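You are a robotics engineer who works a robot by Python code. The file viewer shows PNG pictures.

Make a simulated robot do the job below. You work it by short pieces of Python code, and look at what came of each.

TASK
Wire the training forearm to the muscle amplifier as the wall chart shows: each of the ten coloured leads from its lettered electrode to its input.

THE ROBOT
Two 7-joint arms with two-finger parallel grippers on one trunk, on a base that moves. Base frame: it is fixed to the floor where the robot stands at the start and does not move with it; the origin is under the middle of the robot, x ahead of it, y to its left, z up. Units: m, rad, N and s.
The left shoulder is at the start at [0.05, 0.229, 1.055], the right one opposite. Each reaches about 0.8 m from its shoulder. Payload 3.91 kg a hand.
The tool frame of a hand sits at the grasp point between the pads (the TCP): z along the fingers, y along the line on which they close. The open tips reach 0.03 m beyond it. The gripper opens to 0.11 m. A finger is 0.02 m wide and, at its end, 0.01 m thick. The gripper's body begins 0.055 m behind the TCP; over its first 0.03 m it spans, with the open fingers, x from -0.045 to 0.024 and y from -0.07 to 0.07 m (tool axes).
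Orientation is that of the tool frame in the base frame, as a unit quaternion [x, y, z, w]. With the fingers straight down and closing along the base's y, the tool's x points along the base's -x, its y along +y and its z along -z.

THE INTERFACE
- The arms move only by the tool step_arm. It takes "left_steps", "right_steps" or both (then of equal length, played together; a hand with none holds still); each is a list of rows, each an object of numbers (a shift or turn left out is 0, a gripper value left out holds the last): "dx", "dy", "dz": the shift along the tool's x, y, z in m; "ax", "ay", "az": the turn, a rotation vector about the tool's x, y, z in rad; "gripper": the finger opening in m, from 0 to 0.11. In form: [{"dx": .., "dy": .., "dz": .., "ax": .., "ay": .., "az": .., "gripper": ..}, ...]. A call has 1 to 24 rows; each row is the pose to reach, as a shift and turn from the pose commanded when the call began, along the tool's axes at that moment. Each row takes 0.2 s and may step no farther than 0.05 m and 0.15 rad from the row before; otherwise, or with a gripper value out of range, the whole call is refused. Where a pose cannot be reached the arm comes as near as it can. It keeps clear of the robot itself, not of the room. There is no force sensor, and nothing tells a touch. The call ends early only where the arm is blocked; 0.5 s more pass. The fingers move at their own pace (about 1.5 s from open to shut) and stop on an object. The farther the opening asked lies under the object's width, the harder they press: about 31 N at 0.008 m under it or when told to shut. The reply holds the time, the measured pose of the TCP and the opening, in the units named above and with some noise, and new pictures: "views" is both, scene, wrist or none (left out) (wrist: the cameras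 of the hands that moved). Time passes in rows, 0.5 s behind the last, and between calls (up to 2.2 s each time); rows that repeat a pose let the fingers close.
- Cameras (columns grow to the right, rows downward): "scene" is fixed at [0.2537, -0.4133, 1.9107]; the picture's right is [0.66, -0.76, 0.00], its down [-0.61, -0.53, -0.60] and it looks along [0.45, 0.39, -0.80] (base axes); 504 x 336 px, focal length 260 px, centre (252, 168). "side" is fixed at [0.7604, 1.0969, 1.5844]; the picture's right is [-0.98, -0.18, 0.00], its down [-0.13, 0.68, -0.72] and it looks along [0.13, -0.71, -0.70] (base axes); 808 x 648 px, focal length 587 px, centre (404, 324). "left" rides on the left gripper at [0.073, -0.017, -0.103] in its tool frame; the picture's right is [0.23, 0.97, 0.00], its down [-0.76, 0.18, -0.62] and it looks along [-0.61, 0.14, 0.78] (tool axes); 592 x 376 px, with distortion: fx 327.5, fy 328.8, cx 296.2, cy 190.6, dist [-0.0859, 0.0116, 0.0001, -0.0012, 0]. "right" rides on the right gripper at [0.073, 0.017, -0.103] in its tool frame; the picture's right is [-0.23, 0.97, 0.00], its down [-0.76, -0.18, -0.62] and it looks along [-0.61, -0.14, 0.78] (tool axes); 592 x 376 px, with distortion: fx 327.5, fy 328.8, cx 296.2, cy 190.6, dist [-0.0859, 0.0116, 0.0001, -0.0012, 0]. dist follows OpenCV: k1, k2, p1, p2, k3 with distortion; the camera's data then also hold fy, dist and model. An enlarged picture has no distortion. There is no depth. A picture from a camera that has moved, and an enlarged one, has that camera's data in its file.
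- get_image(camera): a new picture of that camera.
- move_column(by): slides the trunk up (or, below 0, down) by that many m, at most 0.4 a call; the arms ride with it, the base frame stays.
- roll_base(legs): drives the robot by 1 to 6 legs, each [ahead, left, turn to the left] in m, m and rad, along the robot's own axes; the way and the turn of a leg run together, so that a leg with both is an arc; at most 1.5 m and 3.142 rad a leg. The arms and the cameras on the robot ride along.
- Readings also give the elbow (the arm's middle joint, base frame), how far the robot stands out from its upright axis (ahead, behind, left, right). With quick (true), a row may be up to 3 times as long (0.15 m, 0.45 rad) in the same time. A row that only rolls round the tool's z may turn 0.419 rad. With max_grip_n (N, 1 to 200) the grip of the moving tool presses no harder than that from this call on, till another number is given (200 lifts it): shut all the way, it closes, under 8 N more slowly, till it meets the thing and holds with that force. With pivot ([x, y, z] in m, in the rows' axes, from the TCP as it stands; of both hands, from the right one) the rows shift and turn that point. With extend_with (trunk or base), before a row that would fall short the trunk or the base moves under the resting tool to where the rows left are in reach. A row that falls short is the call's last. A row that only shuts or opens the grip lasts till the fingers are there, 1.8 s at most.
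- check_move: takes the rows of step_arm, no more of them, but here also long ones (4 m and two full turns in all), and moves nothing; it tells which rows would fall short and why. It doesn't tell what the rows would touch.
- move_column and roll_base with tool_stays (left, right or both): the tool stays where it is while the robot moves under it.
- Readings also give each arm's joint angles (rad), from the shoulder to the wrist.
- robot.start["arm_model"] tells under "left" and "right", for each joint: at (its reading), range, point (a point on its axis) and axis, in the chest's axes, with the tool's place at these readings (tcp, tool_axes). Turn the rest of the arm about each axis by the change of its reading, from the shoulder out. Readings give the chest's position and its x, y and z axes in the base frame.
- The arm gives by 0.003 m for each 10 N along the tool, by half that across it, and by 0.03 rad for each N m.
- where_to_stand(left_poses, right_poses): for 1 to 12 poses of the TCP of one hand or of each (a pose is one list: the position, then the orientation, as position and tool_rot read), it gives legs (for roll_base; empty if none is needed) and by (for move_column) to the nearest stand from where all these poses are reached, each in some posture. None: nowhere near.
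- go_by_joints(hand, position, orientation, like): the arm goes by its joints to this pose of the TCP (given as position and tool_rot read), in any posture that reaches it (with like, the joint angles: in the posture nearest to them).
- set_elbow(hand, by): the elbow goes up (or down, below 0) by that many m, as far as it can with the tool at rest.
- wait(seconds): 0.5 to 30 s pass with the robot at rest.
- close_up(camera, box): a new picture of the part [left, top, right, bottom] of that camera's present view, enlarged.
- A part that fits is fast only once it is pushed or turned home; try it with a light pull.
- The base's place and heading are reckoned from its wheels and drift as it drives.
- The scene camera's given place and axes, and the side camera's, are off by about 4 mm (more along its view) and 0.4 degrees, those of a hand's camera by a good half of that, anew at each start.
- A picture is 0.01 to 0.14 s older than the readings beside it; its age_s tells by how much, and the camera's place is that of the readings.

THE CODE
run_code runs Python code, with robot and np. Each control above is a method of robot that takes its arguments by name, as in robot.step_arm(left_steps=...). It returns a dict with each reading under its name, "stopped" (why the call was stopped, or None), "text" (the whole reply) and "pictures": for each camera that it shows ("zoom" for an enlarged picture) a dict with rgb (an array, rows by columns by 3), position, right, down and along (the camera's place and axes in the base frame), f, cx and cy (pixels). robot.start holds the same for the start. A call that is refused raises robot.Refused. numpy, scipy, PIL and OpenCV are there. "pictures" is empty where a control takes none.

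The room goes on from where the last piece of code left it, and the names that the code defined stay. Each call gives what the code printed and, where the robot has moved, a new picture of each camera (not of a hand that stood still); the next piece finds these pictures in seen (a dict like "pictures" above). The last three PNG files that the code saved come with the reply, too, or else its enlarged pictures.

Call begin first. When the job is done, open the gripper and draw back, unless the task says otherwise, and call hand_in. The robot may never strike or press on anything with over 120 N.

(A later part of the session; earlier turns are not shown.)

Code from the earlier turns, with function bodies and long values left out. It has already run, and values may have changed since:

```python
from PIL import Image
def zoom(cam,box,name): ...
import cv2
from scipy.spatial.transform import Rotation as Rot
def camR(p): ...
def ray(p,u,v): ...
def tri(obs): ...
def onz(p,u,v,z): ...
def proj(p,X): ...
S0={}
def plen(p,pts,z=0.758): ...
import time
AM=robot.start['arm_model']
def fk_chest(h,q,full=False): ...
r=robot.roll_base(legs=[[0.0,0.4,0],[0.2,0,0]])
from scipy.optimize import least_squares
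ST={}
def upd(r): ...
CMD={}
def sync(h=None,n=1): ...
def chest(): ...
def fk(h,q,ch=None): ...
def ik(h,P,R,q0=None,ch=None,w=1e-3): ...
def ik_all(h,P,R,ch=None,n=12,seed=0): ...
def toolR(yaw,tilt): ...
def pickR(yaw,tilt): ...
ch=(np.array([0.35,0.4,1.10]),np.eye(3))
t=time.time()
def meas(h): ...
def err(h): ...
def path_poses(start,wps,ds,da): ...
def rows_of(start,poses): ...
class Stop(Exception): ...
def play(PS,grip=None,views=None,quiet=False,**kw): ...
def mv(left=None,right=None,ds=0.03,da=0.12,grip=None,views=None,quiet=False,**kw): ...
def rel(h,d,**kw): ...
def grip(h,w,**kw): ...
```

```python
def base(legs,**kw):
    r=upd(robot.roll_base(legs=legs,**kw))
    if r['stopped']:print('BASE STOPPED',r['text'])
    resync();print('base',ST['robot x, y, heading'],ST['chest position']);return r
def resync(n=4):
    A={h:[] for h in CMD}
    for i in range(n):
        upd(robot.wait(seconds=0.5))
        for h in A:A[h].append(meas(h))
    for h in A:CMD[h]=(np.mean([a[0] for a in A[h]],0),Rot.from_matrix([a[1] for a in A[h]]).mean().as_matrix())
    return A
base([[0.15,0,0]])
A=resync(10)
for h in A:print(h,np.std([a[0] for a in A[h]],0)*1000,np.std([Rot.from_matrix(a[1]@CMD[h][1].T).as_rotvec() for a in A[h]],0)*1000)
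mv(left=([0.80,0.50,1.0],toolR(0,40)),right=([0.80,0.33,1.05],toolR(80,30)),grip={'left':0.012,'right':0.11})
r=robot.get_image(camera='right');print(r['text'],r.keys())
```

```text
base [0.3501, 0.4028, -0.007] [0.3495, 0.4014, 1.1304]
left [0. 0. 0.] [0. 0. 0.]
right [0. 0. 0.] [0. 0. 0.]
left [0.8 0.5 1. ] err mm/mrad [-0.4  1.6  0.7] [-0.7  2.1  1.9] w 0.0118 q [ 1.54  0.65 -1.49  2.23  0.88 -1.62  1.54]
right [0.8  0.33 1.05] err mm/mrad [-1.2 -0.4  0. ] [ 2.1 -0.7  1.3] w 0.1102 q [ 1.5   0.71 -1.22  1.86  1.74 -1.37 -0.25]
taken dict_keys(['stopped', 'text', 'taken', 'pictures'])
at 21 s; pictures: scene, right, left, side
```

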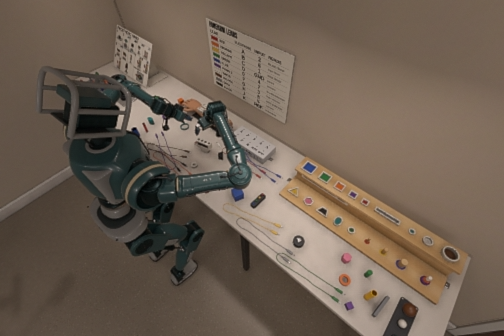

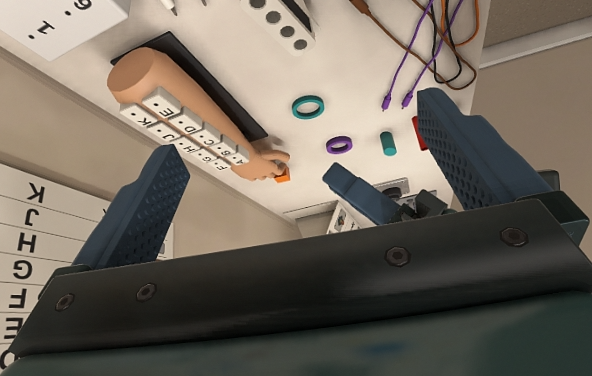

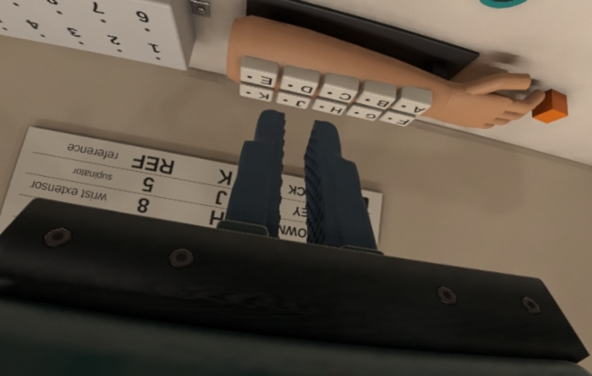

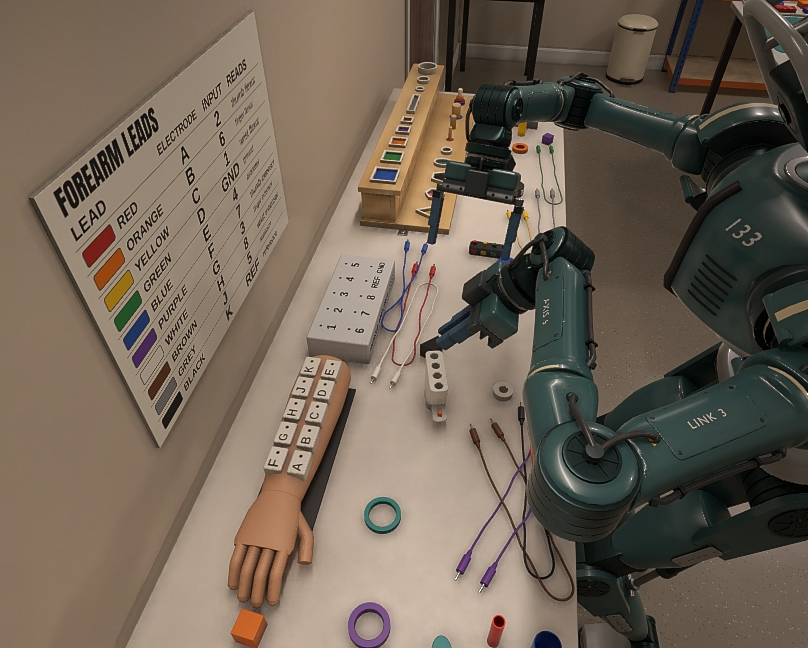

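```python
from PIL import ImageDraw
def zat(cam,X,k=6,name=None,ref=None):
    "zoom k times round world point X"
    ref=ref or (robot.start['pictures'][cam] if cam in('side','scene') else camnom(cam))
    W,H={'side':(808,648),'scene':(504,336)}.get(cam,(592,376))
    u,v=proj(ref,X);w,h=W/k/2,H/k/2
    u=min(max(u,w),W-w);v=min(max(v,h),H-h)
    p=robot.close_up(camera=cam,box=[float(u-w),float(v-h),float(u+w),float(v+h)])['pictures']['zoom']
    if name:Image.fromarray(p['rgb']).save(name)
    return p
CAMT={}
for h in('left','right'):
    p=robot.start['pictures'][h];P=np.array(robot.start[h+'_position']);R=Rot.from_quat(robot.start[h+'_tool_rot']).as_matrix()
    print(h,R.T@(p['position']-P),(R.T@camR(p)).T)
    p=seen[h];P,R=meas(h)
    print(h,R.T@(p['position']-P),(R.T@camR(p)).T)
    CAMT[h]=(R.T@(p['position']-P),R.T@camR(p))
def camnom(h):
    P,R=CMD[h];t,M=CAMT[h];M=R@M
    return dict(position=P+R@t,right=M[:,0],down=M[:,1],along=M[:,2],f=327.5,fy=328.8,cx=296.2,cy=190.6,dist=np.array([-0.0859,0.0116,0.0001,-0.0012,0]))
P,R=CMD['left']
p=zat('right',P+R@[0,-0.016,0.012],5)
print({a:b for a,b in p.items() if a!='rgb'})
im=Image.fromarray(p['rgb']).resize((1184,752));d=ImageDraw.Draw(im)
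for y,c in((-0.006,'red'),(-0.016,'yellow')):
    d.line([tuple(2*proj(p,P+R@[x,y,z])) for x,z in[(-.01,0),(-.01,.03),(.01,.03),(.01,0),(-.01,0)]],fill=c)
im.save('a.png')
zat('left',P+R@[0,0,0.02],4,'b.png');
```

```text
left [ 0.0718 -0.0158 -0.1059] [[ 0.2276  0.9738  0.0017]
 [-0.7608  0.1789 -0.6238]
 [-0.6077  0.1407  0.7816]]
left [ 0.0716 -0.0153 -0.1027] [[ 0.2264  0.974   0.0003]
 [-0.7608  0.177  -0.6244]
 [-0.6082  0.1411  0.7811]]
right [ 0.0741  0.0179 -0.1021] [[-0.2253  0.9743 -0.0013]
 [-0.7625 -0.1772 -0.6223]
 [-0.6065 -0.1392  0.7828]]
right [ 0.073   0.0179 -0.1019] [[-0.2274  0.9738  0.0022]
 [-0.7627 -0.1767 -0.6221]
 [-0.6054 -0.1432  0.7829]]
{'position': array([0.7615, 0.2201, 1.1015]), 'right': array([-0.9251,  0.3626,  0.1119]), 'down': array([0.2336, 0.3118, 0.921 ]), 'along': array([ 0.2991,  0.8782, -0.3733]), 'f': 1619.4, 'cx': 56.9, 'cy': 241.1, 'age_s': 0.05}
at 21 s; pictures: a.png, b.png
```

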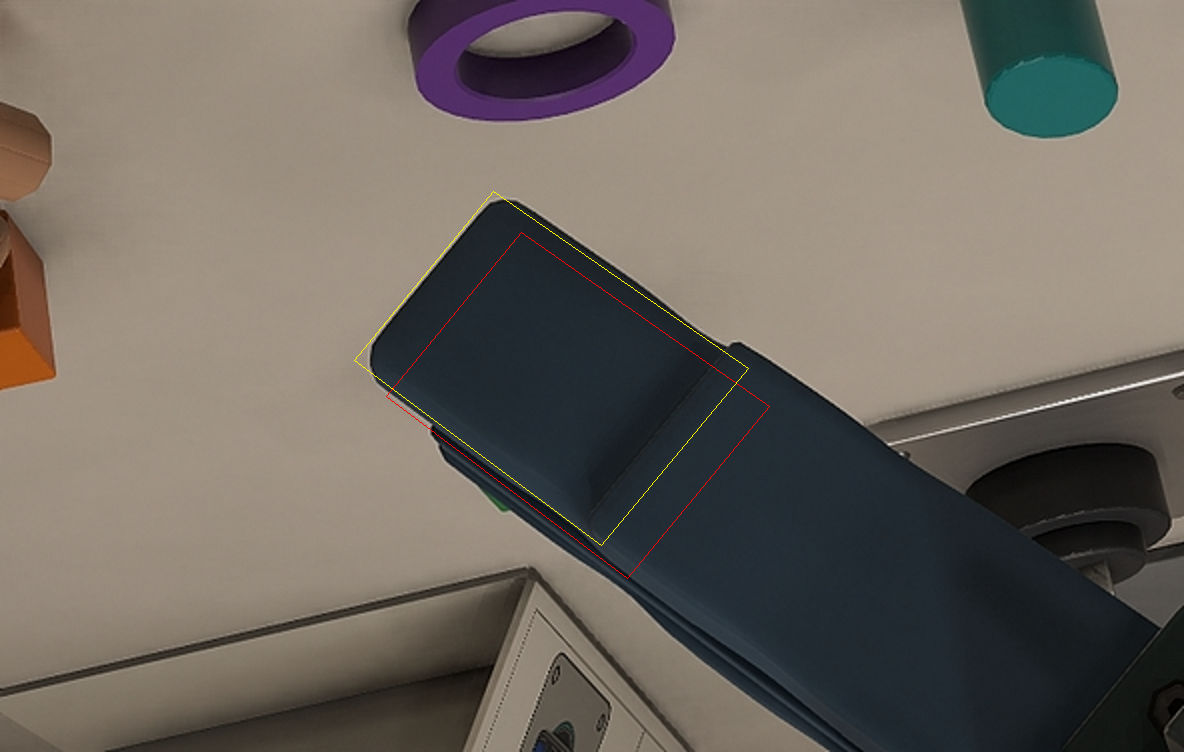

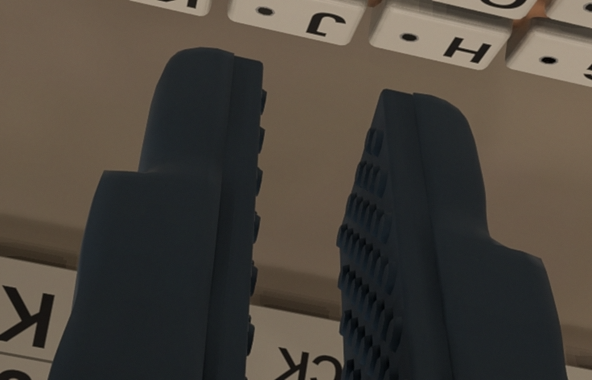

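```python
mv(right=([0.85,0.2,1.05],toolR(0,10)))
mv(left=([0.98,0.56,0.96],toolR(0,10)),right=([0.98,0.25,0.94],toolR(0,10)),grip={'left':0.11,'right':0.11})
zat('left',(S0['C']+S0['H'])/2,6,'a.png');zat('right',S0['8'],6,'b.png');
```

```text
right [0.85 0.2  1.05] err mm/mrad [-2.  -1.8 -0.2] [ 2.3 -1.7 -3.8] w 0.1102 q [ 1.64  0.76 -1.36  1.72  1.52 -1.72  0.94]
left [0.98 0.56 0.96] err mm/mrad [-0.5 -0.4  0.3] [-5.5  2.3 -6.5] w 0.1099 q [ 1.53  0.38 -1.46  1.03  1.39 -1.49  0.65]
right [0.98 0.25 0.94] err mm/mrad [-1.  -1.8  0.9] [ 0.2  0.3 -2. ] w 0.1102 q [ 1.49  0.35 -1.46  1.01  1.36 -1.47  0.65]
at 25 s; pictures: scene, right, left, side, a.png, b.png
```

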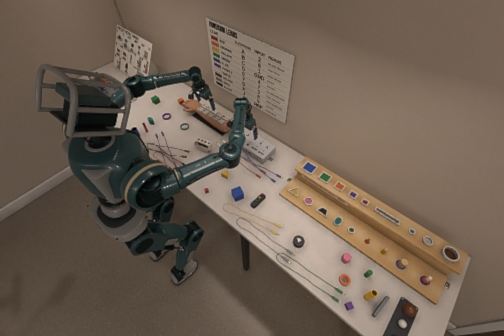

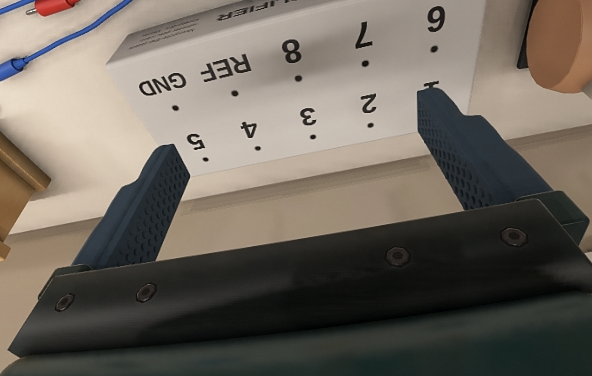

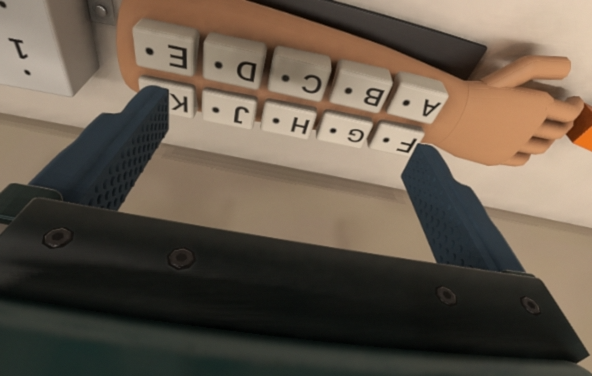

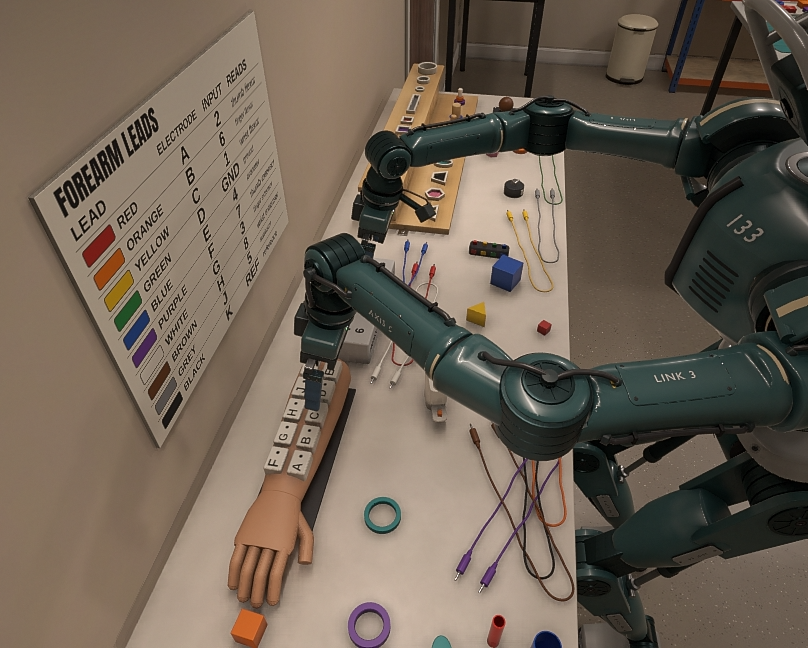

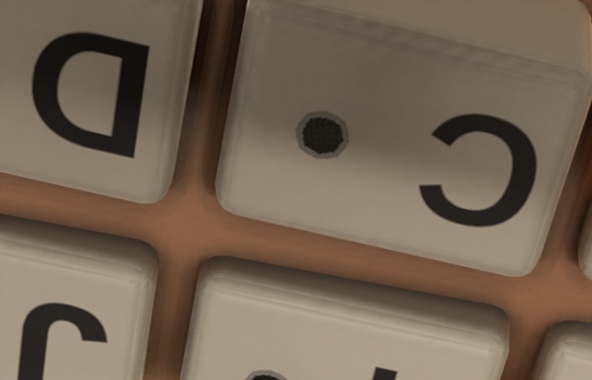

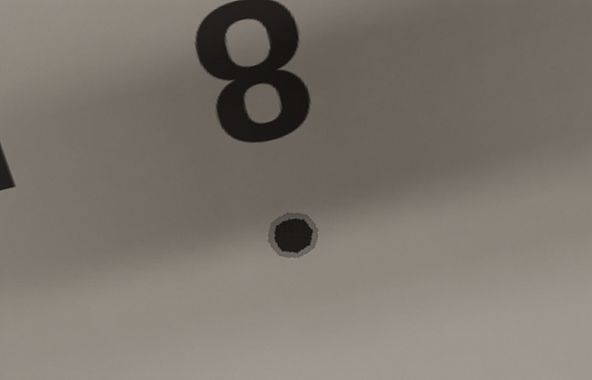

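```python
def mkcam(P,M,p):
    q=dict(p);q.update(position=np.array(P,float),right=M[:,0],down=M[:,1],along=M[:,2]);return q
def rectify(p,X,half=0.012,res=0.0001):
    n=int(round(2*half/res));src=[];dst=[]
    for i,j in((0,0),(n,0),(n,n),(0,n)):
        src.append(proj(p,X+np.array([-half+i*res,-half+j*res,0])));dst.append((i,j))
    Hm=cv2.getPerspectiveTransform(np.float32(src),np.float32(dst))
    return cv2.warpPerspective(p['rgb'],Hm,(n,n),flags=cv2.INTER_LINEAR,borderValue=(0,0,0)),Hm
def find_hole(p,X,maxd=0.008):
    im,Hm=rectify(p,X,half=maxd+0.004);g=cv2.GaussianBlur(im.astype(np.float32).mean(2),(0,0),1.5);n=g.shape[0]
    bg=np.percentile(g,70);best=None
    for fr in(0.5,0.4,0.6):
        m=(g<bg*fr).astype(np.uint8);k,lab,stt,cen=cv2.connectedComponentsWithStats(m)
        for i in range(1,k):
            x,y,w,h,a=stt[i]
            if x==0 or y==0 or x+w>=n or y+h>=n:continue
            if not(1100<a<2600) or not(0.8<w/h<1.25) or not(0.70<a/(w*h)<0.86):continue
            dd=np.linalg.norm(cen[i]-n/2)
            if dd*1e-4<maxd and(best is None or dd<best[0]):best=(dd,cen[i],a)
        if best:break
    if not best:return None
    uv=cv2.perspectiveTransform(np.float32([[best[1]]]),np.linalg.inv(Hm))[0,0]
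    return uv
def ncoord(p,uv): return np.array([(uv[0]+.5-p['cx'])/p['f'],(uv[1]+.5-p['cy'])/p['f']])
def inview(h,X):
    c=camnom(h);z=(camR(c).T@(X-c['position']))[2]
    if z<0.05:return False
    u,v=proj(c,X);lim=205+(u-30)*0.145 if h=='left' else 275-(u-50)*0.15
    return 15<u<577 and 12<v<lim-8
def see_holes(h,keys,S,maxd=0.008,k=5):
    o={}
    for key in keys:
        if not inview(h,S[key]):continue
        p=zat(h,S[key],k);c=camnom(h);pc=mkcam(c['position'],camR(c),p)
        uv=find_hole(pc,S[key],maxd)
        if uv is not None:o[key]=ncoord(p,uv)
    return o
AMP=['1','2','3','4','5','6','7','8','REF','GND'];ARM=list('ABCDEFGHJK')
VIEWS=[]
def addview(h,keys):
    o=see_holes(h,keys,S0);VIEWS.append(dict(h=h,cmd=CMD[h],meas=meas(h),q=list(ST[h+'_joint angles']),ch=chest(),obs=o));print(h,len(o),list(o))
t=time.time();addview('left',ARM+['1','6']);addview('right',AMP);print(time.time()-t)
for v in VIEWS:
    c=camnom(v['h'])
    for k,n in v['obs'].items():
        d=camR(c)@np.r_[n,1];X=c['position']+d*(S0[k][2]-c['position'][2])/d[2];print(k,((X-S0[k])*1000).round(1),end=';')
    print()
```

```text
left 0 []
right 9 ['2', '3', '4', '5', '6', '7', '8', 'REF', 'GND']
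11.282275915145874

2 [ 7.  -0.1  0. ];3 [ 6.4 -0.8  0. ];4 [ 5.7 -2.   0. ];5 [ 6.2 -2.9  0. ];6 [5.8 0.6 0. ];7 [ 5.2 -0.4  0. ];8 [ 5.4 -1.4  0. ];REF [ 5.4 -1.6  0. ];GND [ 5.2 -2.6  0. ];
at 25 s; pictures: 066_zoom.png, 067_zoom.png, 068_zoom.png
```

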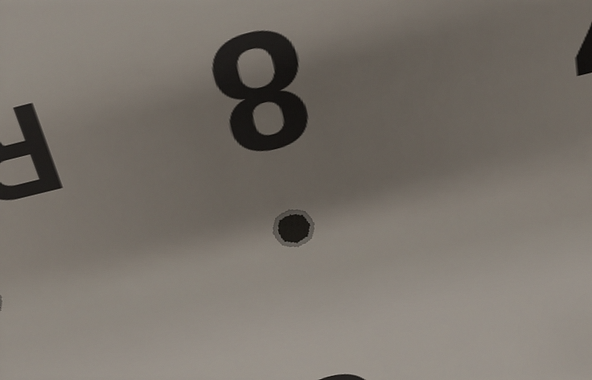

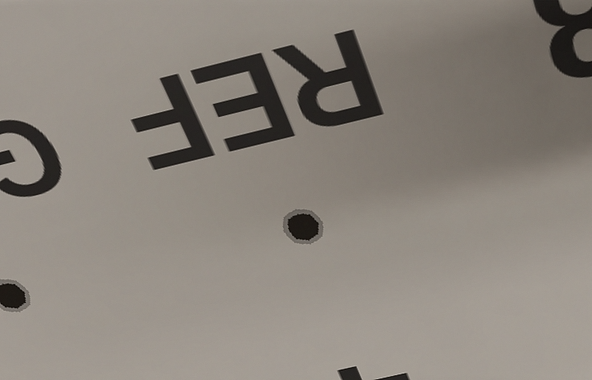

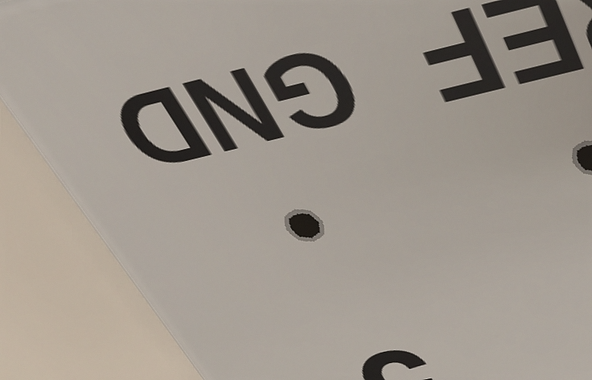

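```python
def tiny(): Image.new('RGB',(8,8)).save('t.png')
def addview(h,keys):
    o=see_holes(h,keys,S0,0.016,4);VIEWS.append(dict(h=h,cmd=CMD[h],meas=meas(h),q=list(ST[h+'_joint angles']),ch=chest(),obs=o));print(h,len(o),list(o))
VIEWS=[v for v in VIEWS if v['obs']]
addview('left',ARM)
cA=np.mean([S0[k] for k in ARM],0);cM=np.mean([S0[k] for k in AMP],0)
def lookpose(X,R,dist,h,uv=(296,70)):
    t,M=CAMT[h];d=R@M@np.array([(uv[0]-296)/327.5,(uv[1]-190)/327.5,1]);d/=np.linalg.norm(d)
    return (X-d*dist-R@t,R)
for yaw,tilt,dist in[(0,-10,0.24),(0,25,0.24),(0,38,0.26),(25,15,0.25),(-25,15,0.25),(-40,0,0.28),(0,10,0.32),(0,20,0.2)]:
    L=lookpose(cA+[0.006,0,0],toolR(yaw,tilt),dist,'left');Rr=lookpose(cM+[0.006,0,0],toolR(yaw,tilt),dist,'right')
    print((L[0]+L[1]@[0,0,.03]).round(3),(Rr[0]+Rr[1]@[0,0,.03]).round(3),(L[0]+L[1]@CAMT['left'][0]).round(3),(Rr[0]+Rr[1]@CAMT['left'][0]).round(3))
tiny()
```

```text
left 9 ['A', 'B', 'C', 'D', 'E', 'F', 'G', 'H', 'J']
[1.038 0.552 0.933] [1.055 0.251 0.905] [0.991 0.537 1.076] [1.008 0.236 1.048]
[0.982 0.552 0.924] [0.998 0.251 0.897] [0.861 0.537 1.014] [0.877 0.236 0.987]
[0.947 0.551 0.923] [0.963 0.252 0.897] [0.809 0.536 0.984] [0.825 0.237 0.958]
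[0.996 0.538 0.938] [1.011 0.239 0.911] [0.909 0.481 1.048] [0.924 0.181 1.021]
[0.994 0.566 0.938] [1.011 0.264 0.911] [0.894 0.596 1.048] [0.911 0.294 1.021]
[1.01  0.56  0.972] [1.031 0.261 0.944] [0.945 0.595 1.105] [0.966 0.296 1.077]
[0.968 0.547 1.002] [0.985 0.257 0.975] [0.874 0.531 1.121] [0.891 0.241 1.094]
[1.014 0.555 0.896] [1.03  0.248 0.869] [0.901 0.54  0.996] [0.918 0.233 0.969]
at 25 s; pictures: t.png
```

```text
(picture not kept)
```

```python
for yaw,tilt,dist in[(0,-5,0.24),(0,25,0.24),(0,38,0.26),(25,15,0.25),(-25,15,0.25),(-40,0,0.28),(0,10,0.32),(0,20,0.21)]:
    L=lookpose(cA+[0.006,0,0],toolR(yaw,tilt),dist,'left');Rr=lookpose(cM+[0.006,0,0],toolR(yaw,tilt),dist,'right')
    mv(left=L,right=Rr);upd(robot.wait(seconds=0.5))
    addview('left',ARM);addview('right',AMP)
tiny()
```

```text
STOPPED time_s: 26.6
left_position: [1.0115, 0.5553, 0.9639]
left_tool_rot: [0.002, 1.0, -0.003, 0.009]
left_width: 0.1099
left_joint angles: [1.576, 0.002, -1.443, 0.237, 1.45, -1.585, 0.236]
left_elbow: [0.7114, 0.612, 1.144]
left hand out of reach, approached as far as the arm can: row 2 (row 2: the arm is stretched; short by 0.005 m and 0.017 rad)
right_position: [1.0124, 0.2496, 0.9378]
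right_tool_rot: [0.0, 1.0, 0.0, 0.023]
right_width: 0.1102
right_joint angles: [1.546, -0.119, -1.422, 0.028, 1.415, -1.504, 0.141]
right_elbow: [0.7022, 0.2279, 1.1383]
right hand out of reach, approached as far as the arm can: row 2 (row 2: joint 4 at its end (1 is at the shoulder); short by 0.013 m and 0.052 rad)
left joints allow a turn about the tool's z of: [3.142, -2.793]
right joints allow a turn about the tool's z of: [2.793, -3.142]
trunk travel left (down, up): [-0.361, 0.142]
robot x, y, heading: [0.3501, 0.4028, -0.009]
stands out: [0.706, 0.295, 0.295, 0.295]
chest position: [0.3495, 0.4018, 1.141]
chest axes: [[1.0, -0.0079, 0.0], [0.0079, 1.0, 0.0005], [-0.0001, -0.0005, 1.0]]
Traceback (most recent call last):
  File "code15", line 3, in <module>
    mv(left=L,right=Rr);upd(robot.wait(seconds=0.5))
    ~~^^^^^^^^^^^^^^^^^
  File "code9", line 47, in mv
    return play(PS,grip,views,quiet,**kw)
  File "code9", line 35, in play
    print('STOPPED',r['text']);[sync(h) for h in PS];raise Stop(str(r['stopped']))
                                                     ^^^^^^^^^^^^^^^^^^^^^^^^^^^^^
Stop: None
at 27 s; pictures: scene, right, left, side
```

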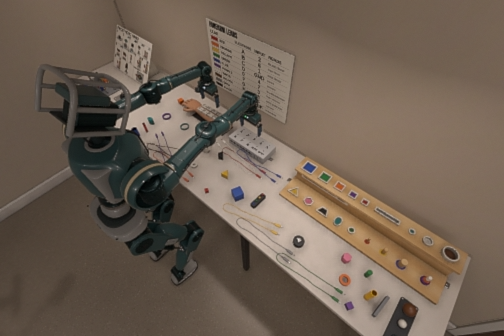

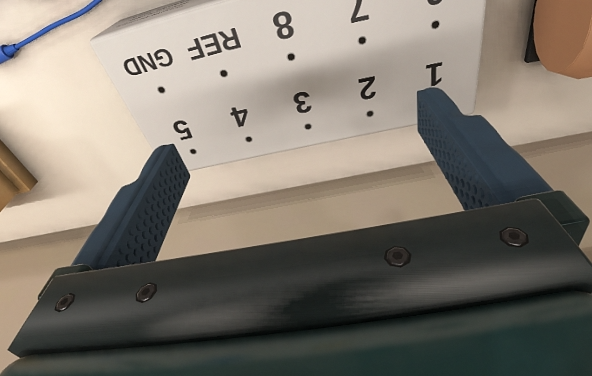

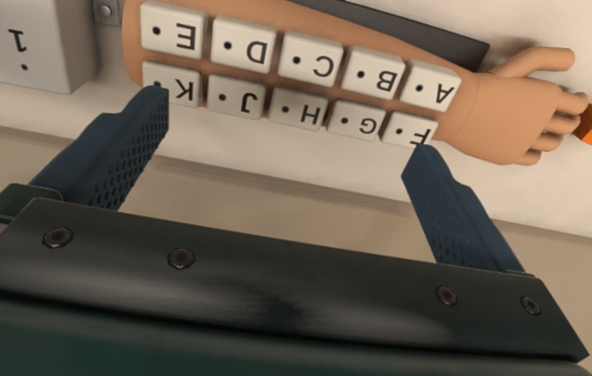

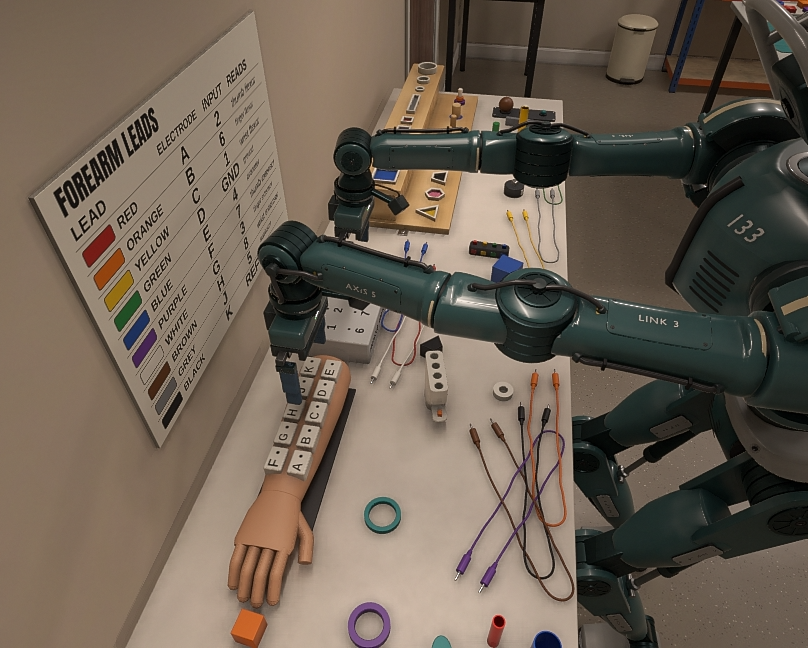

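```python
def shoulder(h,ch=None):
    c,C=ch or chest();return c+C@np.array([0.05,0.229 if h=='left' else -0.229,0])
def reach(h,P,R,ch=None): return np.linalg.norm(np.array(P)-0.19*R[:,2]-shoulder(h,ch))
_play=play
def play(PS,grip=None,views=None,quiet=False,**kw):
    for h in PS:
        m=max(reach(h,*p) for p in PS[h])
        if m>0.598 and m>reach(h,*CMD[h])+0.001: raise Stop(f'{h} beyond reach {m:.3f}')
    return _play(PS,grip,views,quiet,**kw)
r=upd(robot.step_arm(left_steps=[dict(dx=0.03),dict(dx=0.06)],right_steps=[dict(dx=0.03),dict(dx=0.06)]));resync(1)
VIEWS=[]
for yaw,tilt,dist in[(0,10,0.24),(0,25,0.24),(0,38,0.26),(25,18,0.25),(-25,18,0.25),(-45,20,0.28),(0,12,0.32),(0,22,0.21)]:
    L=lookpose(cA+[0.0,0,0],toolR(yaw,tilt),dist,'left');Rr=lookpose(cM+[0.0,0,0],toolR(yaw,tilt),dist,'right')
    try: mv(left=L,right=Rr)
    except Stop as e:
        print(e)
        if 'reach' in str(e):continue
        raise
    upd(robot.wait(seconds=0.5))
    addview('left',ARM);addview('right',AMP)
tiny()
```

```text
left [0.9942 0.5524 0.9615] err mm/mrad [ 2.   0.4 -0.6] [ 6.3  0.3 -3.5] w 0.1099 q [ 1.52  0.3  -1.42  0.9   1.34 -1.51  0.59]
right [1.0107 0.2508 0.9345] err mm/mrad [-1.7  0.5  0.3] [-5.6  0.3 -4.5] w 0.1102 q [ 1.48  0.21 -1.4   0.73  1.31 -1.46  0.51]
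left 10 ['A', 'B', 'C', 'D', 'E', 'F', 'G', 'H', 'J', 'K']
right 9 ['1', '2', '3', '4', '5', '7', '8', 'REF', 'GND']
left [0.9633 0.5524 0.9511] err mm/mrad [ 1.9  1.  -0.5] [ 7.4 -1.2  3.7] w 0.1099 q [ 1.51  0.54 -1.5   1.41  1.16 -1.33  0.92]
right [0.9794 0.2508 0.9245] err mm/mrad [-0.4  1.2  0.2] [-5.   5.1 -5.2] w 0.1102 q [ 1.46  0.48 -1.5   1.31  1.14 -1.28  0.88]
left 10 ['A', 'B', 'C', 'D', 'E', 'F', 'G', 'H', 'J', 'K']
right 9 ['1', '2', '3', '4', '5', '7', '8', 'REF', 'GND']
left [0.923  0.5509 0.947 ] err mm/mrad [ 3.5  0.2 -0.4] [-0.1 -3.   6.3] w 0.1099 q [ 1.46  0.68 -1.54  1.78  0.86 -1.27  1.21]
right [0.9387 0.2523 0.9207] err mm/mrad [-0.6  0.1  0.3] [ 0.7 -3.  -1.9] w 0.1102 q [ 1.41  0.64 -1.55  1.69  0.82 -1.21  1.18]
left 8 ['A', 'B', 'C', 'D', 'E', 'F', 'J', 'K']
right 10 ['1', '2', '3', '4', '5', '6', '7', '8', 'REF', 'GND']
left [0.977  0.5321 0.965 ] err mm/mrad [2.  0.4 0.3] [ 2.6 -0.1 -1. ] w 0.1099 q [ 1.52  0.32 -1.44  1.12  1.18 -1.56  1.23]
right [0.9919 0.2324 0.9382] err mm/mrad [ 0.4 -0.2 -0.9] [-4.7  2.4  2. ] w 0.1102 q [ 1.49  0.46 -1.47  1.09  1.42 -1.3   0.18]
left 9 ['A', 'B', 'C', 'D', 'F', 'G', 'H', 'J', 'K']
right 10 ['1', '2', '3', '4', '5', '6', '7', '8', 'REF', 'GND']
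left [0.9748 0.5717 0.965 ] err mm/mrad [ 0.8  1.3 -0.6] [2.1 1.2 0.1] w 0.1099 q [ 1.49  0.53 -1.39  1.22  1.38 -1.37  0.25]
right [0.9923 0.2706 0.9382] err mm/mrad [-1.  -0.3 -0.1] [ 3.1  2.7 -4.3] w 0.1102 q [ 1.55  0.26 -1.59  1.    1.27 -1.42  1.19]
left 10 ['A', 'B', 'C', 'D', 'E', 'F', 'G', 'H', 'J', 'K']
right 8 ['1', '2', '3', '4', '5', '8', 'REF', 'GND']
left [0.9657 0.6002 0.9869] err mm/mrad [ 0.9 -0.4 -1.4] [ 1.  -1.9 -4.3] w 0.1099 q [ 1.48  0.63 -1.32  1.24  1.5  -1.39 -0.2 ]
right [0.9869 0.301  0.9602] err mm/mrad [-0.2 -0.2  0.6] [ 4.3  1.  -4.2] w 0.1102 q [ 1.58  0.11 -1.58  0.87  1.23 -1.56  1.54]
left 9 ['B', 'C', 'D', 'E', 'F', 'G', 'H', 'J', 'K']
right 7 ['2', '3', '4', '5', '8', 'REF', 'GND']
left [0.95   0.5466 1.0297] err mm/mrad [ 0.9  0.7 -0.2] [ 1.8 -5.   2.2] w 0.1099 q [ 1.6   0.44 -1.38  1.23  1.38 -1.63  0.78]
right [0.9667 0.2567 1.0028] err mm/mrad [-0.1 -0.7 -0.2] [-0.6 -1.   6. ] w 0.1102 q [ 1.6   0.39 -1.47  1.13  1.41 -1.53  0.72]
left 10 ['A', 'B', 'C', 'D', 'E', 'F', 'G', 'H', 'J', 'K']
right 10 ['1', '2', '3', '4', '5', '6', '7', '8', 'REF', 'GND']
left [0.9885 0.5545 0.9309] err mm/mrad [1.5 0.2 0.2] [ 8.2  1.7 -0.4] w 0.1099 q [ 1.43  0.45 -1.43  1.21  1.15 -1.32  0.78]
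right [1.0046 0.2486 0.9042] err mm/mrad [-0.6 -1.  -0.6] [-2.  -0.2 -0.4] w 0.1102 q [ 1.42  0.38 -1.51  1.08  1.19 -1.22  0.74]
left 10 ['A', 'B', 'C', 'D', 'E', 'F', 'G', 'H', 'J', 'K']
right 8 ['1', '2', '3', '4', '5', '8', 'REF', 'GND']
at 43 s; pictures: scene, right, left, side, t.png
```

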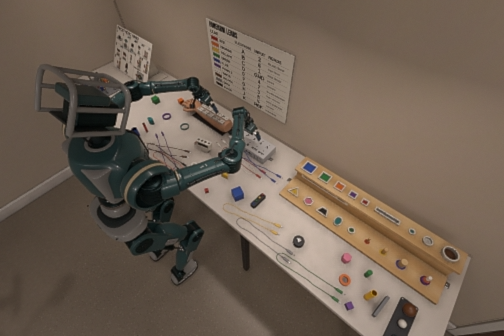

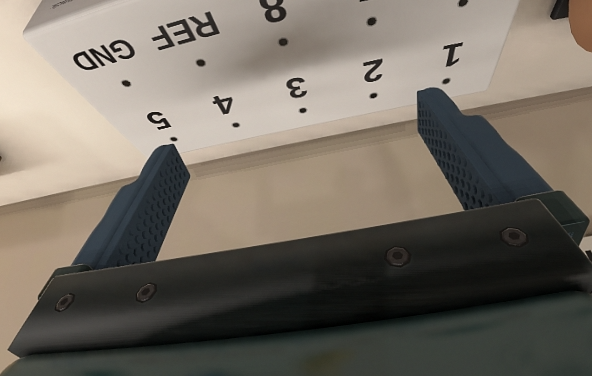

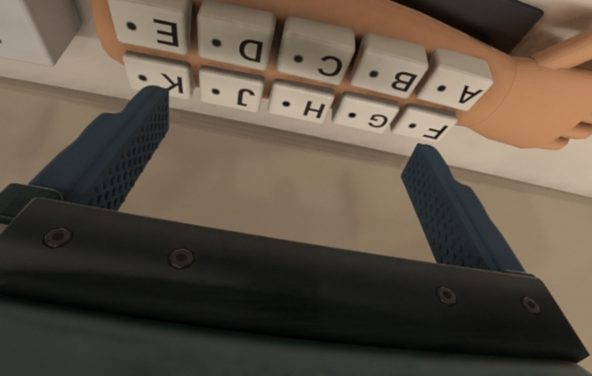

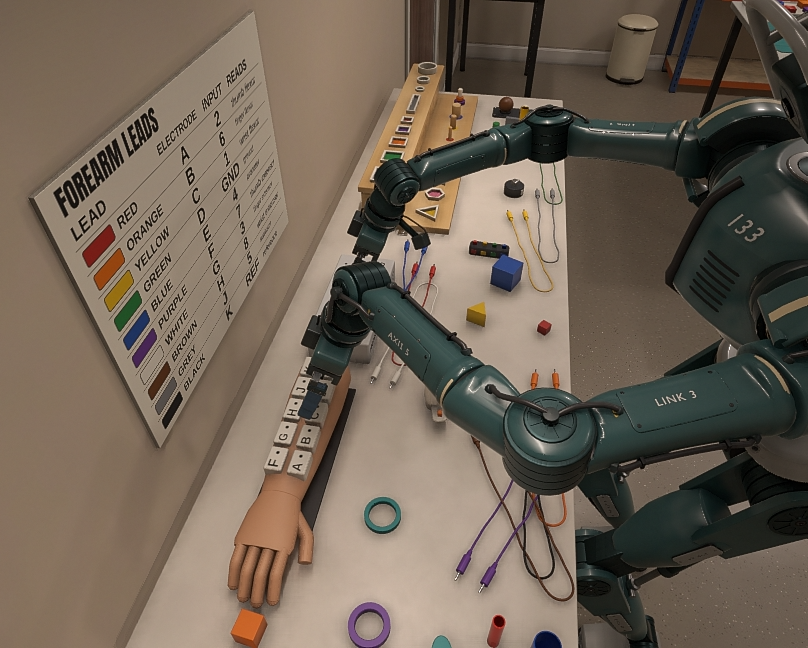

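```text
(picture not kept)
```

```python
def bundle(h,keys,src,sp=0.0007,sr=0.003,verbose=True):
    V=[v for v in VIEWS if v['h']==h];t0,M0=CAMT0[h]
    def pose(v):
        if src=='fk':return fk(h,v['q'],v['ch'])[:2]
        if src=='fk0':return fk(h,v['q'],(np.r_[CH0[0][:2],v['ch'][0][2]],CH0[1]))[:2]
        return v[src]
    PS=[pose(v) for v in V];nk=len(keys)
    def f(x):
        t=t0+x[:3];M=M0@Rot.from_rotvec(x[3:6]).as_matrix();S=x[6:6+3*nk].reshape(-1,3);D=x[6+3*nk:].reshape(-1,6);res=[x[:3]/0.003,x[3:6]/0.006]
        for v,(P,R),d in zip(V,PS,D):
            R=Rot.from_rotvec(d[3:]).as_matrix()@R;P=P+d[:3];C=P+R@t;Mc=R@M
            for k,n in v['obs'].items():
                c=Mc.T@(S[keys.index(k)]-C);res.append((c[:2]/c[2]-n)/0.0004)
        res+=[(D[:,:3]/sp).ravel(),(D[:,3:]/sr).ravel()]
        return np.concatenate(res)
    x0=np.r_[np.zeros(6),np.array([S0[k] for k in keys]).ravel(),np.zeros(6*len(V))]
    s=least_squares(f,x0,loss='soft_l1',x_scale=0.001);x=s.x;D=x[6+3*nk:].reshape(-1,6)
    rr=s.fun[6:-6*len(V)]
    print(h,src,'cam',(x[:6]*1000).round(1),'pix rms',np.sqrt(np.mean(rr**2)).round(2),np.abs(rr).max().round(1),'pose rms',(np.sqrt((D**2).mean(0))*1000).round(2))
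    return (t0+x[:3],M0@Rot.from_rotvec(x[3:6]).as_matrix()),dict(zip(keys,x[6:6+3*nk].reshape(-1,3))),D
def nomM(s):
    M=np.array([[0.2268*s,0.974,0],[-0.7615,0.1773*s,-0.6233],[-0.607,0.1412*s,0.782]]).T;U,S,Vt=np.linalg.svd(M);return U@Vt
CAMT0={'left':(np.array([0.073,-0.017,-0.103]),nomM(1)),'right':(np.array([0.073,0.017,-0.103]),nomM(-1))}
CH0=(np.mean([v['ch'][0] for v in VIEWS],0),Rot.from_matrix([v['ch'][1] for v in VIEWS]).mean().as_matrix())
print([v['ch'][0] for v in VIEWS[::2]])
BA={}
for h,keys in(('left',ARM),('right',AMP)):
    for src in('cmd','meas','fk','fk0'):BA[h,src]=bundle(h,keys,src)
    print(BA[h,'cmd'][2]*1000)
    for k in keys:print(k,BA[h,'cmd'][1][k],BA[h,'meas'][1][k])
```

```text
[array([0.3496, 0.4022, 1.1402]), array([0.3503, 0.4015, 1.1327]), array([0.3503, 0.4016, 1.1327]), array([0.3503, 0.4016, 1.1327]), array([0.3493, 0.4026, 1.1365]), array([0.3493, 0.4026, 1.1365]), array([0.3501, 0.4028, 1.1409]), array([0.3501, 0.4028, 1.1409])]
left cmd cam [-1.5  0.8  2.   0.5  2.2  1.3] pix rms 0.14 0.6 pose rms [0.37 0.23 0.35 1.95 0.96 2.46]
left meas cam [-3.8  2.2  0.7  3.2  2.7  0.3] pix rms 0.13 0.4 pose rms [0.61 0.46 0.14 0.77 1.01 1.06]
left fk cam [-3.9  1.8  1.1  2.6  2.6 -1.3] pix rms 0.11 0.5 pose rms [0.17 0.58 0.5  0.46 0.72 0.88]
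left fk0 cam [-2.8  0.8  1.6  2.4  1.7 -0.8] pix rms 0.11 0.5 pose rms [0.07 0.31 0.49 0.62 0.69 0.88]
[[ 0.08   -0.1406 -0.0935  2.0995  0.1906 -3.8993]
 [ 0.2621 -0.086  -0.0942  2.5724  0.8062  2.4337]
 [ 0.0827  0.197  -0.5118 -2.6803 -0.4287  3.9357]
 [-0.6271  0.0261  0.46   -0.3853 -1.4408 -1.8598]
 [-0.1938  0.2477  0.0432 -0.7825  1.2782  2.4997]
 [-0.2358 -0.4116 -0.459  -0.5442  0.2286 -0.812 ]
 [-0.0378 -0.1525  0.4933 -2.4074 -1.0164 -0.6475]
 [ 0.7383  0.3026  0.1561  2.3364  1.2796 -0.9156]]
A [1.0047 0.6434 0.8384] [1.0063 0.6444 0.8422]
B [1.0046 0.5982 0.8415] [1.0063 0.5997 0.8451]
C [1.0045 0.553  0.8445] [1.0063 0.555  0.8477]
D [1.0044 0.5077 0.8466] [1.0063 0.5102 0.8496]
E [1.0042 0.4625 0.8474] [1.0062 0.4653 0.8501]
F [1.0409 0.6433 0.8385] [1.0421 0.6443 0.8422]
G [1.0408 0.5981 0.8417] [1.0421 0.5997 0.8452]
H [1.0407 0.5528 0.8447] [1.0421 0.5549 0.8479]
J [1.0405 0.5076 0.8468] [1.0421 0.5101 0.8497]
K [1.0404 0.4624 0.8476] [1.0421 0.4653 0.8503]
right cmd cam [-1.   0.7 -0.1  0.6 -2.7 -0.6] pix rms 0.1 0.3 pose rms [0.36 0.22 0.37 1.65 0.94 2.23]
right meas cam [-1.9  0.9  0.8 -0.1 -0.3 -1.3] pix rms 0.1 0.3 pose rms [0.32 0.57 0.4  0.59 0.69 0.85]
right fk cam [-1.8  1.5 -0.9  0.2  0.1  0.2] pix rms 0.09 0.2 pose rms [0.23 0.49 0.35 0.73 0.71 0.75]
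right fk0 cam [-0.8  0.7 -0.5 -0.1 -0.9  0.7] pix rms 0.08 0.2 pose rms [0.12 0.26 0.33 0.71 0.63 0.77]
[[-0.6762 -0.0807  0.6043 -2.6452 -0.2014 -3.5182]
 [-0.3889  0.2159 -0.0457  2.8867 -1.446  -4.1123]
 [-0.2034  0.317   0.4973  0.6085 -0.4427  0.8864]
 [ 0.4466 -0.1428 -0.1955 -1.7904  1.2978  1.3023]
 [-0.0188 -0.4116 -0.0715  1.2292  1.3509 -0.7602]
 [ 0.2406 -0.0033 -0.0438  0.4716  0.2119  0.597 ]
 [ 0.2732 -0.1208 -0.0287 -0.9781 -0.6297  1.9716]
 [ 0.1884  0.2111 -0.6735 -0.2629 -0.9005  1.7532]]
1 [1.0645 0.3449 0.815 ] [1.0642 0.3448 0.8156]
2 [1.0644 0.2968 0.8151] [1.0641 0.2969 0.8158]
3 [1.0643 0.2488 0.8152] [1.0641 0.2491 0.816 ]
4 [1.0643 0.2007 0.8153] [1.0641 0.2014 0.8161]
5 [1.0642 0.1527 0.8155] [1.064  0.1537 0.8163]
6 [1.0094 0.345  0.815 ] [1.0094 0.3448 0.8156]
7 [1.0093 0.2969 0.8152] [1.0094 0.2969 0.8159]
8 [1.0093 0.2488 0.8153] [1.0093 0.2491 0.816 ]
REF [1.0093 0.2007 0.8153] [1.0093 0.2014 0.8161]
GND [1.0092 0.1527 0.8155] [1.0093 0.1536 0.8163]
at 43 s; pictures: none, as the robot has not moved
```

```python
S1={**BA['left','meas'][1],**BA['right','meas'][1]}
CAMT={'left':BA['left','meas'][0],'right':BA['right','meas'][0]}
def addview(h,keys):
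    o=see_holes(h,keys,S1,0.008,4);VIEWS.append(dict(h=h,cmd=CMD[h],meas=meas(h),q=list(ST[h+'_joint angles']),ch=chest(),obs=o));print(h,len(o),list(o))
PARK={'left':(np.array([0.72,0.85,1.08]),toolR(0,40)),'right':(np.array([0.72,-0.05,1.08]),toolR(0,40))}
def simpath(h,wps,ch=None,q0=None,start=None):
    q=np.array(ST[h+'_joint angles'] if q0 is None else q0);rg=np.array(AM[h]['range']);worst=9;emax=0
    for P,R in path_poses(start or CMD[h],wps,0.06,0.25):
        q,e=ik(h,P,R,q,ch);worst=min(worst,np.minimum(q-rg[:,0],rg[:,1]-q).min());emax=max(emax,e)
    return q.round(2),round(worst,2),round(emax,4)
cA=np.mean([S1[k] for k in ARM],0);cM=np.mean([S1[k] for k in AMP],0)
mv(left=(CMD['left'][0]+[-0.03,0,0.08],None),right=(CMD['right'][0]+[-0.03,0,0.08],None),quiet=True)
mv(left=PARK['left'])
WR=[lookpose(cM,toolR(-60,15),0.27,'right'),lookpose(cM,pickR(45,35),0.27,'right'),lookpose(cM,pickR(0,45),0.27,'right'),lookpose(cM,pickR(80,45),0.27,'right'),lookpose(cA,pickR(50,50),0.27,'right')]
for i in range(len(WR)):print(WR[i][0],reach('right',*WR[i]),simpath('right',WR[:i+1]))
tiny()
```

```text
left [0.72 0.85 1.08] err mm/mrad [ 0.3 -0.3 -0.9] [ 5.8 -6.1 -4.3] w 0.1099 q [ 1.59  1.91 -1.27  2.23  1.52 -1.17  0.36]
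[1.0125 0.2946 0.9615] 0.6124207911068446 (array([ 1.57, -0.21, -1.49,  0.14,  1.24, -1.53,  1.39]), np.float64(0.1), np.float64(0.0009))
[0.9825 0.1925 0.9489] 0.5117777624172049 (array([ 1.22,  0.68, -1.09,  1.29,  1.42, -1.14,  2.84]), np.float64(0.1), np.float64(0.0009))
[0.9364 0.2475 0.9333] 0.41745048552774044 (array([ 0.51, -0.37,  0.08,  1.77, -0.32, -1.46,  2.97]), np.float64(0.03), np.float64(0.0058))
[1.021  0.1501 0.9333] 0.6234596479278464 (array([ 1.38,  0.23,  0.27,  0.13,  0.56, -1.58,  1.47]), np.float64(0.03), np.float64(0.0102))
[0.9546 0.4694 0.9551] 0.5029334701575755 (array([ 1.43, -0.37,  0.  ,  0.06,  0.51, -0.93,  2.37]), np.float64(0.03), np.float64(0.0983))
at 47 s; pictures: scene, right, left, side, t.png
```

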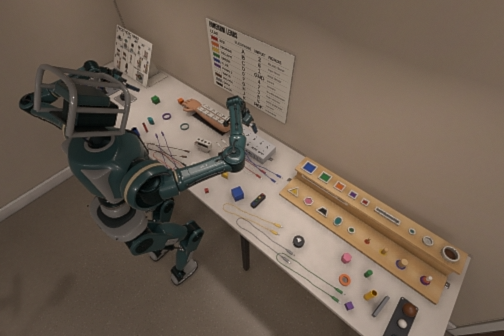

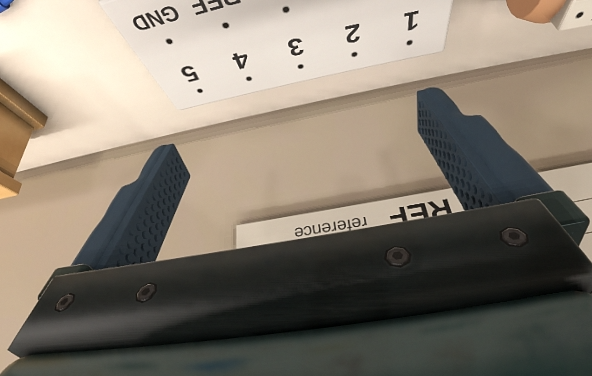

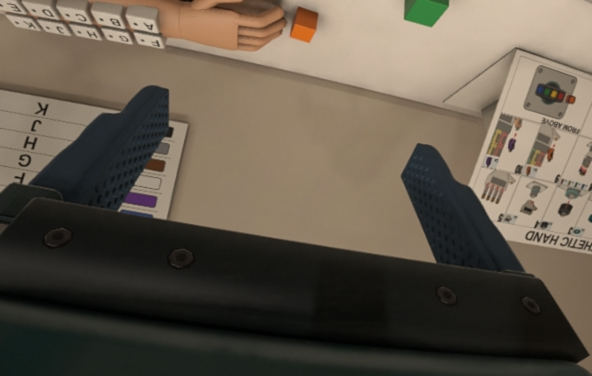

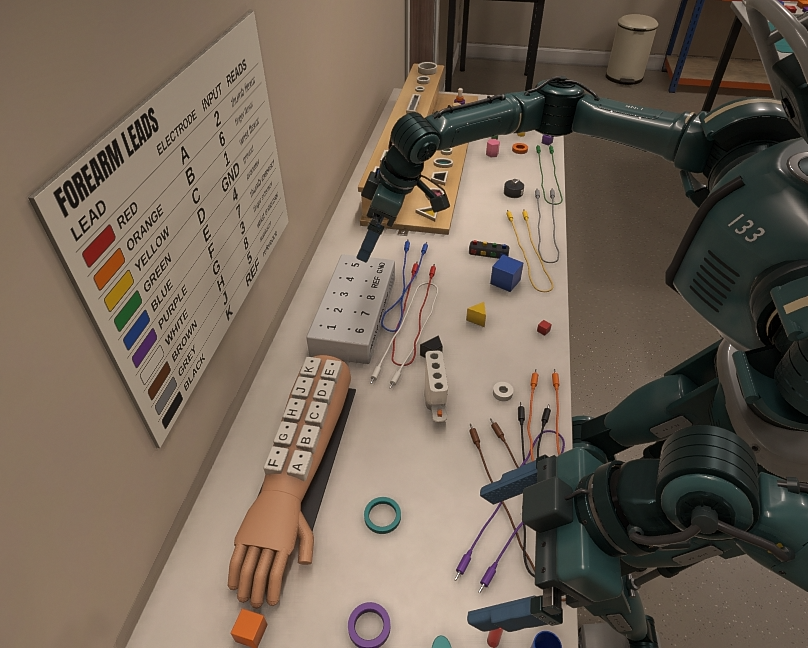

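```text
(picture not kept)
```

```python
def swing_twist(start,P1,R1,k=0,n=None):
    P0,R0=start;z0,z1=R0[:,2],R1[:,2];ax=np.cross(z0,z1);s=np.linalg.norm(ax);an=np.arctan2(s,z0@z1)
    sw=ax/s*an if s>1e-9 else np.zeros(3)
    T=(Rot.from_rotvec(sw).as_matrix()@R0).T@R1;tw=np.arctan2(T[1,0],T[0,0])
    if k:tw-=2*np.pi*np.sign(tw)
    n=n or max(1,int(np.ceil(max(np.hypot(an,tw)/0.11,np.linalg.norm(P1-P0)/0.03))))
    return [(P0+(np.array(P1)-P0)*i/n,Rot.from_rotvec(sw*i/n).as_matrix()@R0@Rot.from_rotvec([0,0,tw*i/n]).as_matrix()) for i in range(1,n+1)]
def iks(h,P,R,q,ch=None):
    "damped least squares step IK, with a pull toward an elbow-out posture"
    rg=np.array(AM[h]['range']);c,C=ch or chest();q=np.array(q,float)
    for it in range(25):
        p,r,pts,ax=fk_chest(h,q,True);e=np.r_[C.T@(P-c)-p,0.3*Rot.from_matrix(C.T@R@r.T).as_rotvec()]
        if np.linalg.norm(e)<2e-4 and it>1:break
        J=np.r_[np.cross(ax,p-pts).T,0.3*ax.T];Ji=J.T@np.linalg.inv(J@J.T+1e-4*np.eye(6))
        dq=Ji@e
        if it<2:dq=dq+(np.eye(7)-Ji@J)@np.array([0,0,0.3*(-1.4-q[2]),0,0,0,0])
        q=np.clip(q+dq*min(1,0.3/np.abs(dq).max()),rg[:,0],rg[:,1])
    return q,np.linalg.norm(e)
def simposes(h,poses,q0=None,ch=None):
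    q=np.array(ST[h+'_joint angles'] if q0 is None else q0);rg=np.array(AM[h]['range']);worst=9;emax=0
    for P,R in poses[1::2]+poses[-1:]:
        q,e=iks(h,P,R,q,ch);worst=min(worst,np.minimum(q-rg[:,0],rg[:,1]-q).min());emax=max(emax,e)
    return q,worst,emax
def route(h,P,R,start=None,q0=None,k=None):
    out=[]
    for kk in((0,1) if k is None else(k,)):
        ps=swing_twist(start or CMD[h],np.array(P,float),R,kk);q,w,e=simposes(h,ps,q0);out.append((e,ps,q,w,kk))
        if e<0.002:return ps,q
    raise Stop(f'no route {[(round(o[0],3),o[2].round(2),o[4]) for o in out]}')
def go(h,P,R,k=None,**kw): return play({h:route(h,P,R,k=k)[0]},**kw)
for X,R,keys in[(cM,pickR(55,45),AMP),(cA,pickR(55,50),ARM),(cA,toolR(20,25),ARM),(cM,pickR(0,45),AMP),(cM+[-.02,0,0],pickR(-45,50),AMP)]:
    W=lookpose(X,R,0.28,'right')
    try:go('right',*W)
    except Stop as e:
        print(e)
        if 'reach' in str(e) or 'route' in str(e):continue
        raise
    upd(robot.wait(seconds=0.5));addview('right',keys)
tiny()
```

```text
right [0.9785 0.1619 0.9422] err mm/mrad [-1.  -0.   0.1] [-1.   5.9 -2.8] w 0.1102 q [ 1.18  0.79 -1.1   1.23  1.74 -1.02  2.42]
right 9 ['2', '3', '4', '5', '6', '7', '8', 'REF', 'GND']
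no route [(np.float64(0.016), array([ 1.07,  0.17, -0.93,  1.3 ,  1.02, -1.02,  3.  ]), 0), (np.float64(0.896), array([ 1.08,  0.17, -0.94,  1.3 ,  1.02, -1.02,  3.  ]), 1)]
right [0.9456 0.5288 0.9887] err mm/mrad [-1.5 -0.2  0.3] [-1.3  2.3 -1.4] w 0.1102 q [ 1.59 -0.21 -1.52  0.83  1.27 -1.28  0.71]
right 10 ['A', 'B', 'C', 'D', 'E', 'F', 'G', 'H', 'J', 'K']
right [0.9319 0.2468 0.9422] err mm/mrad [-0.8 -1.5 -0.7] [-4.5 -0.5  0.3] w 0.1102 q [ 1.88  0.57 -2.19  1.8   0.82 -0.91 -1.52]
right 10 ['1', '2', '3', '4', '5', '6', '7', '8', 'REF', 'GND']
right [0.9334 0.3291 0.9326] err mm/mrad [-1.6  1.4 -0.9] [-1.2 -1.8 -5.4] w 0.1102 q [ 1.7   0.01 -2.06  1.29  1.07 -1.58 -1.  ]
right 7 ['1', '2', '3', '6', '7', '8', 'REF']
at 68 s; pictures: scene, right, side, t.png
```

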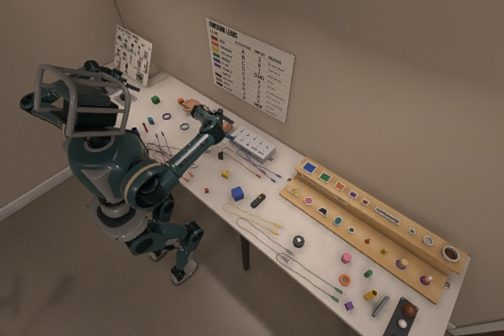

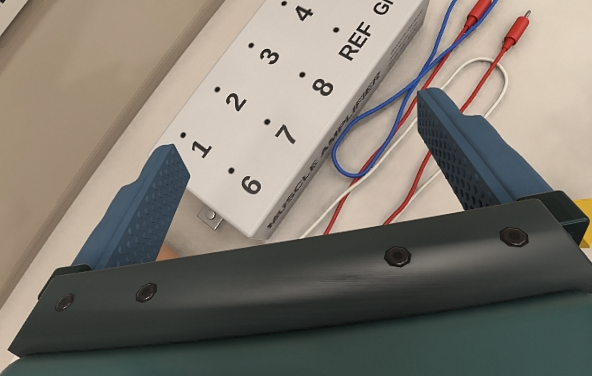

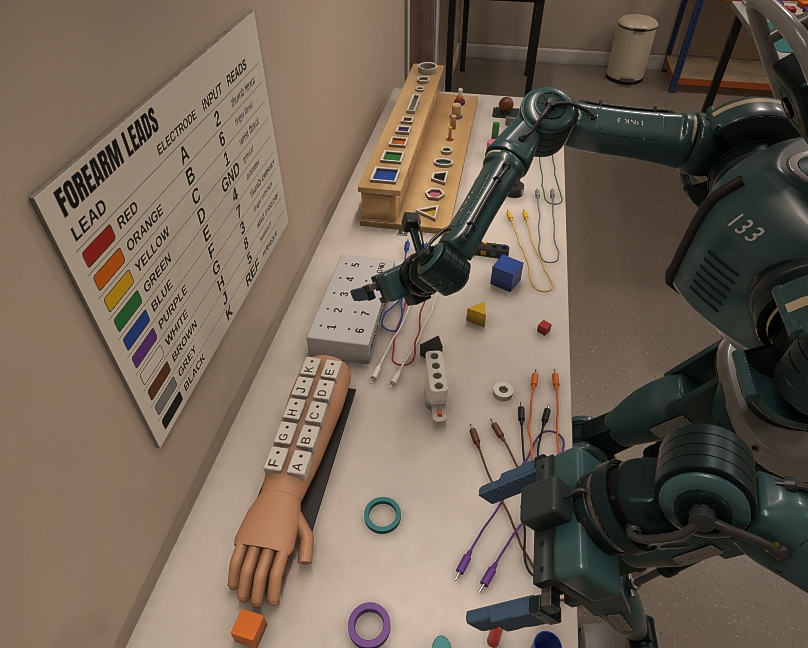

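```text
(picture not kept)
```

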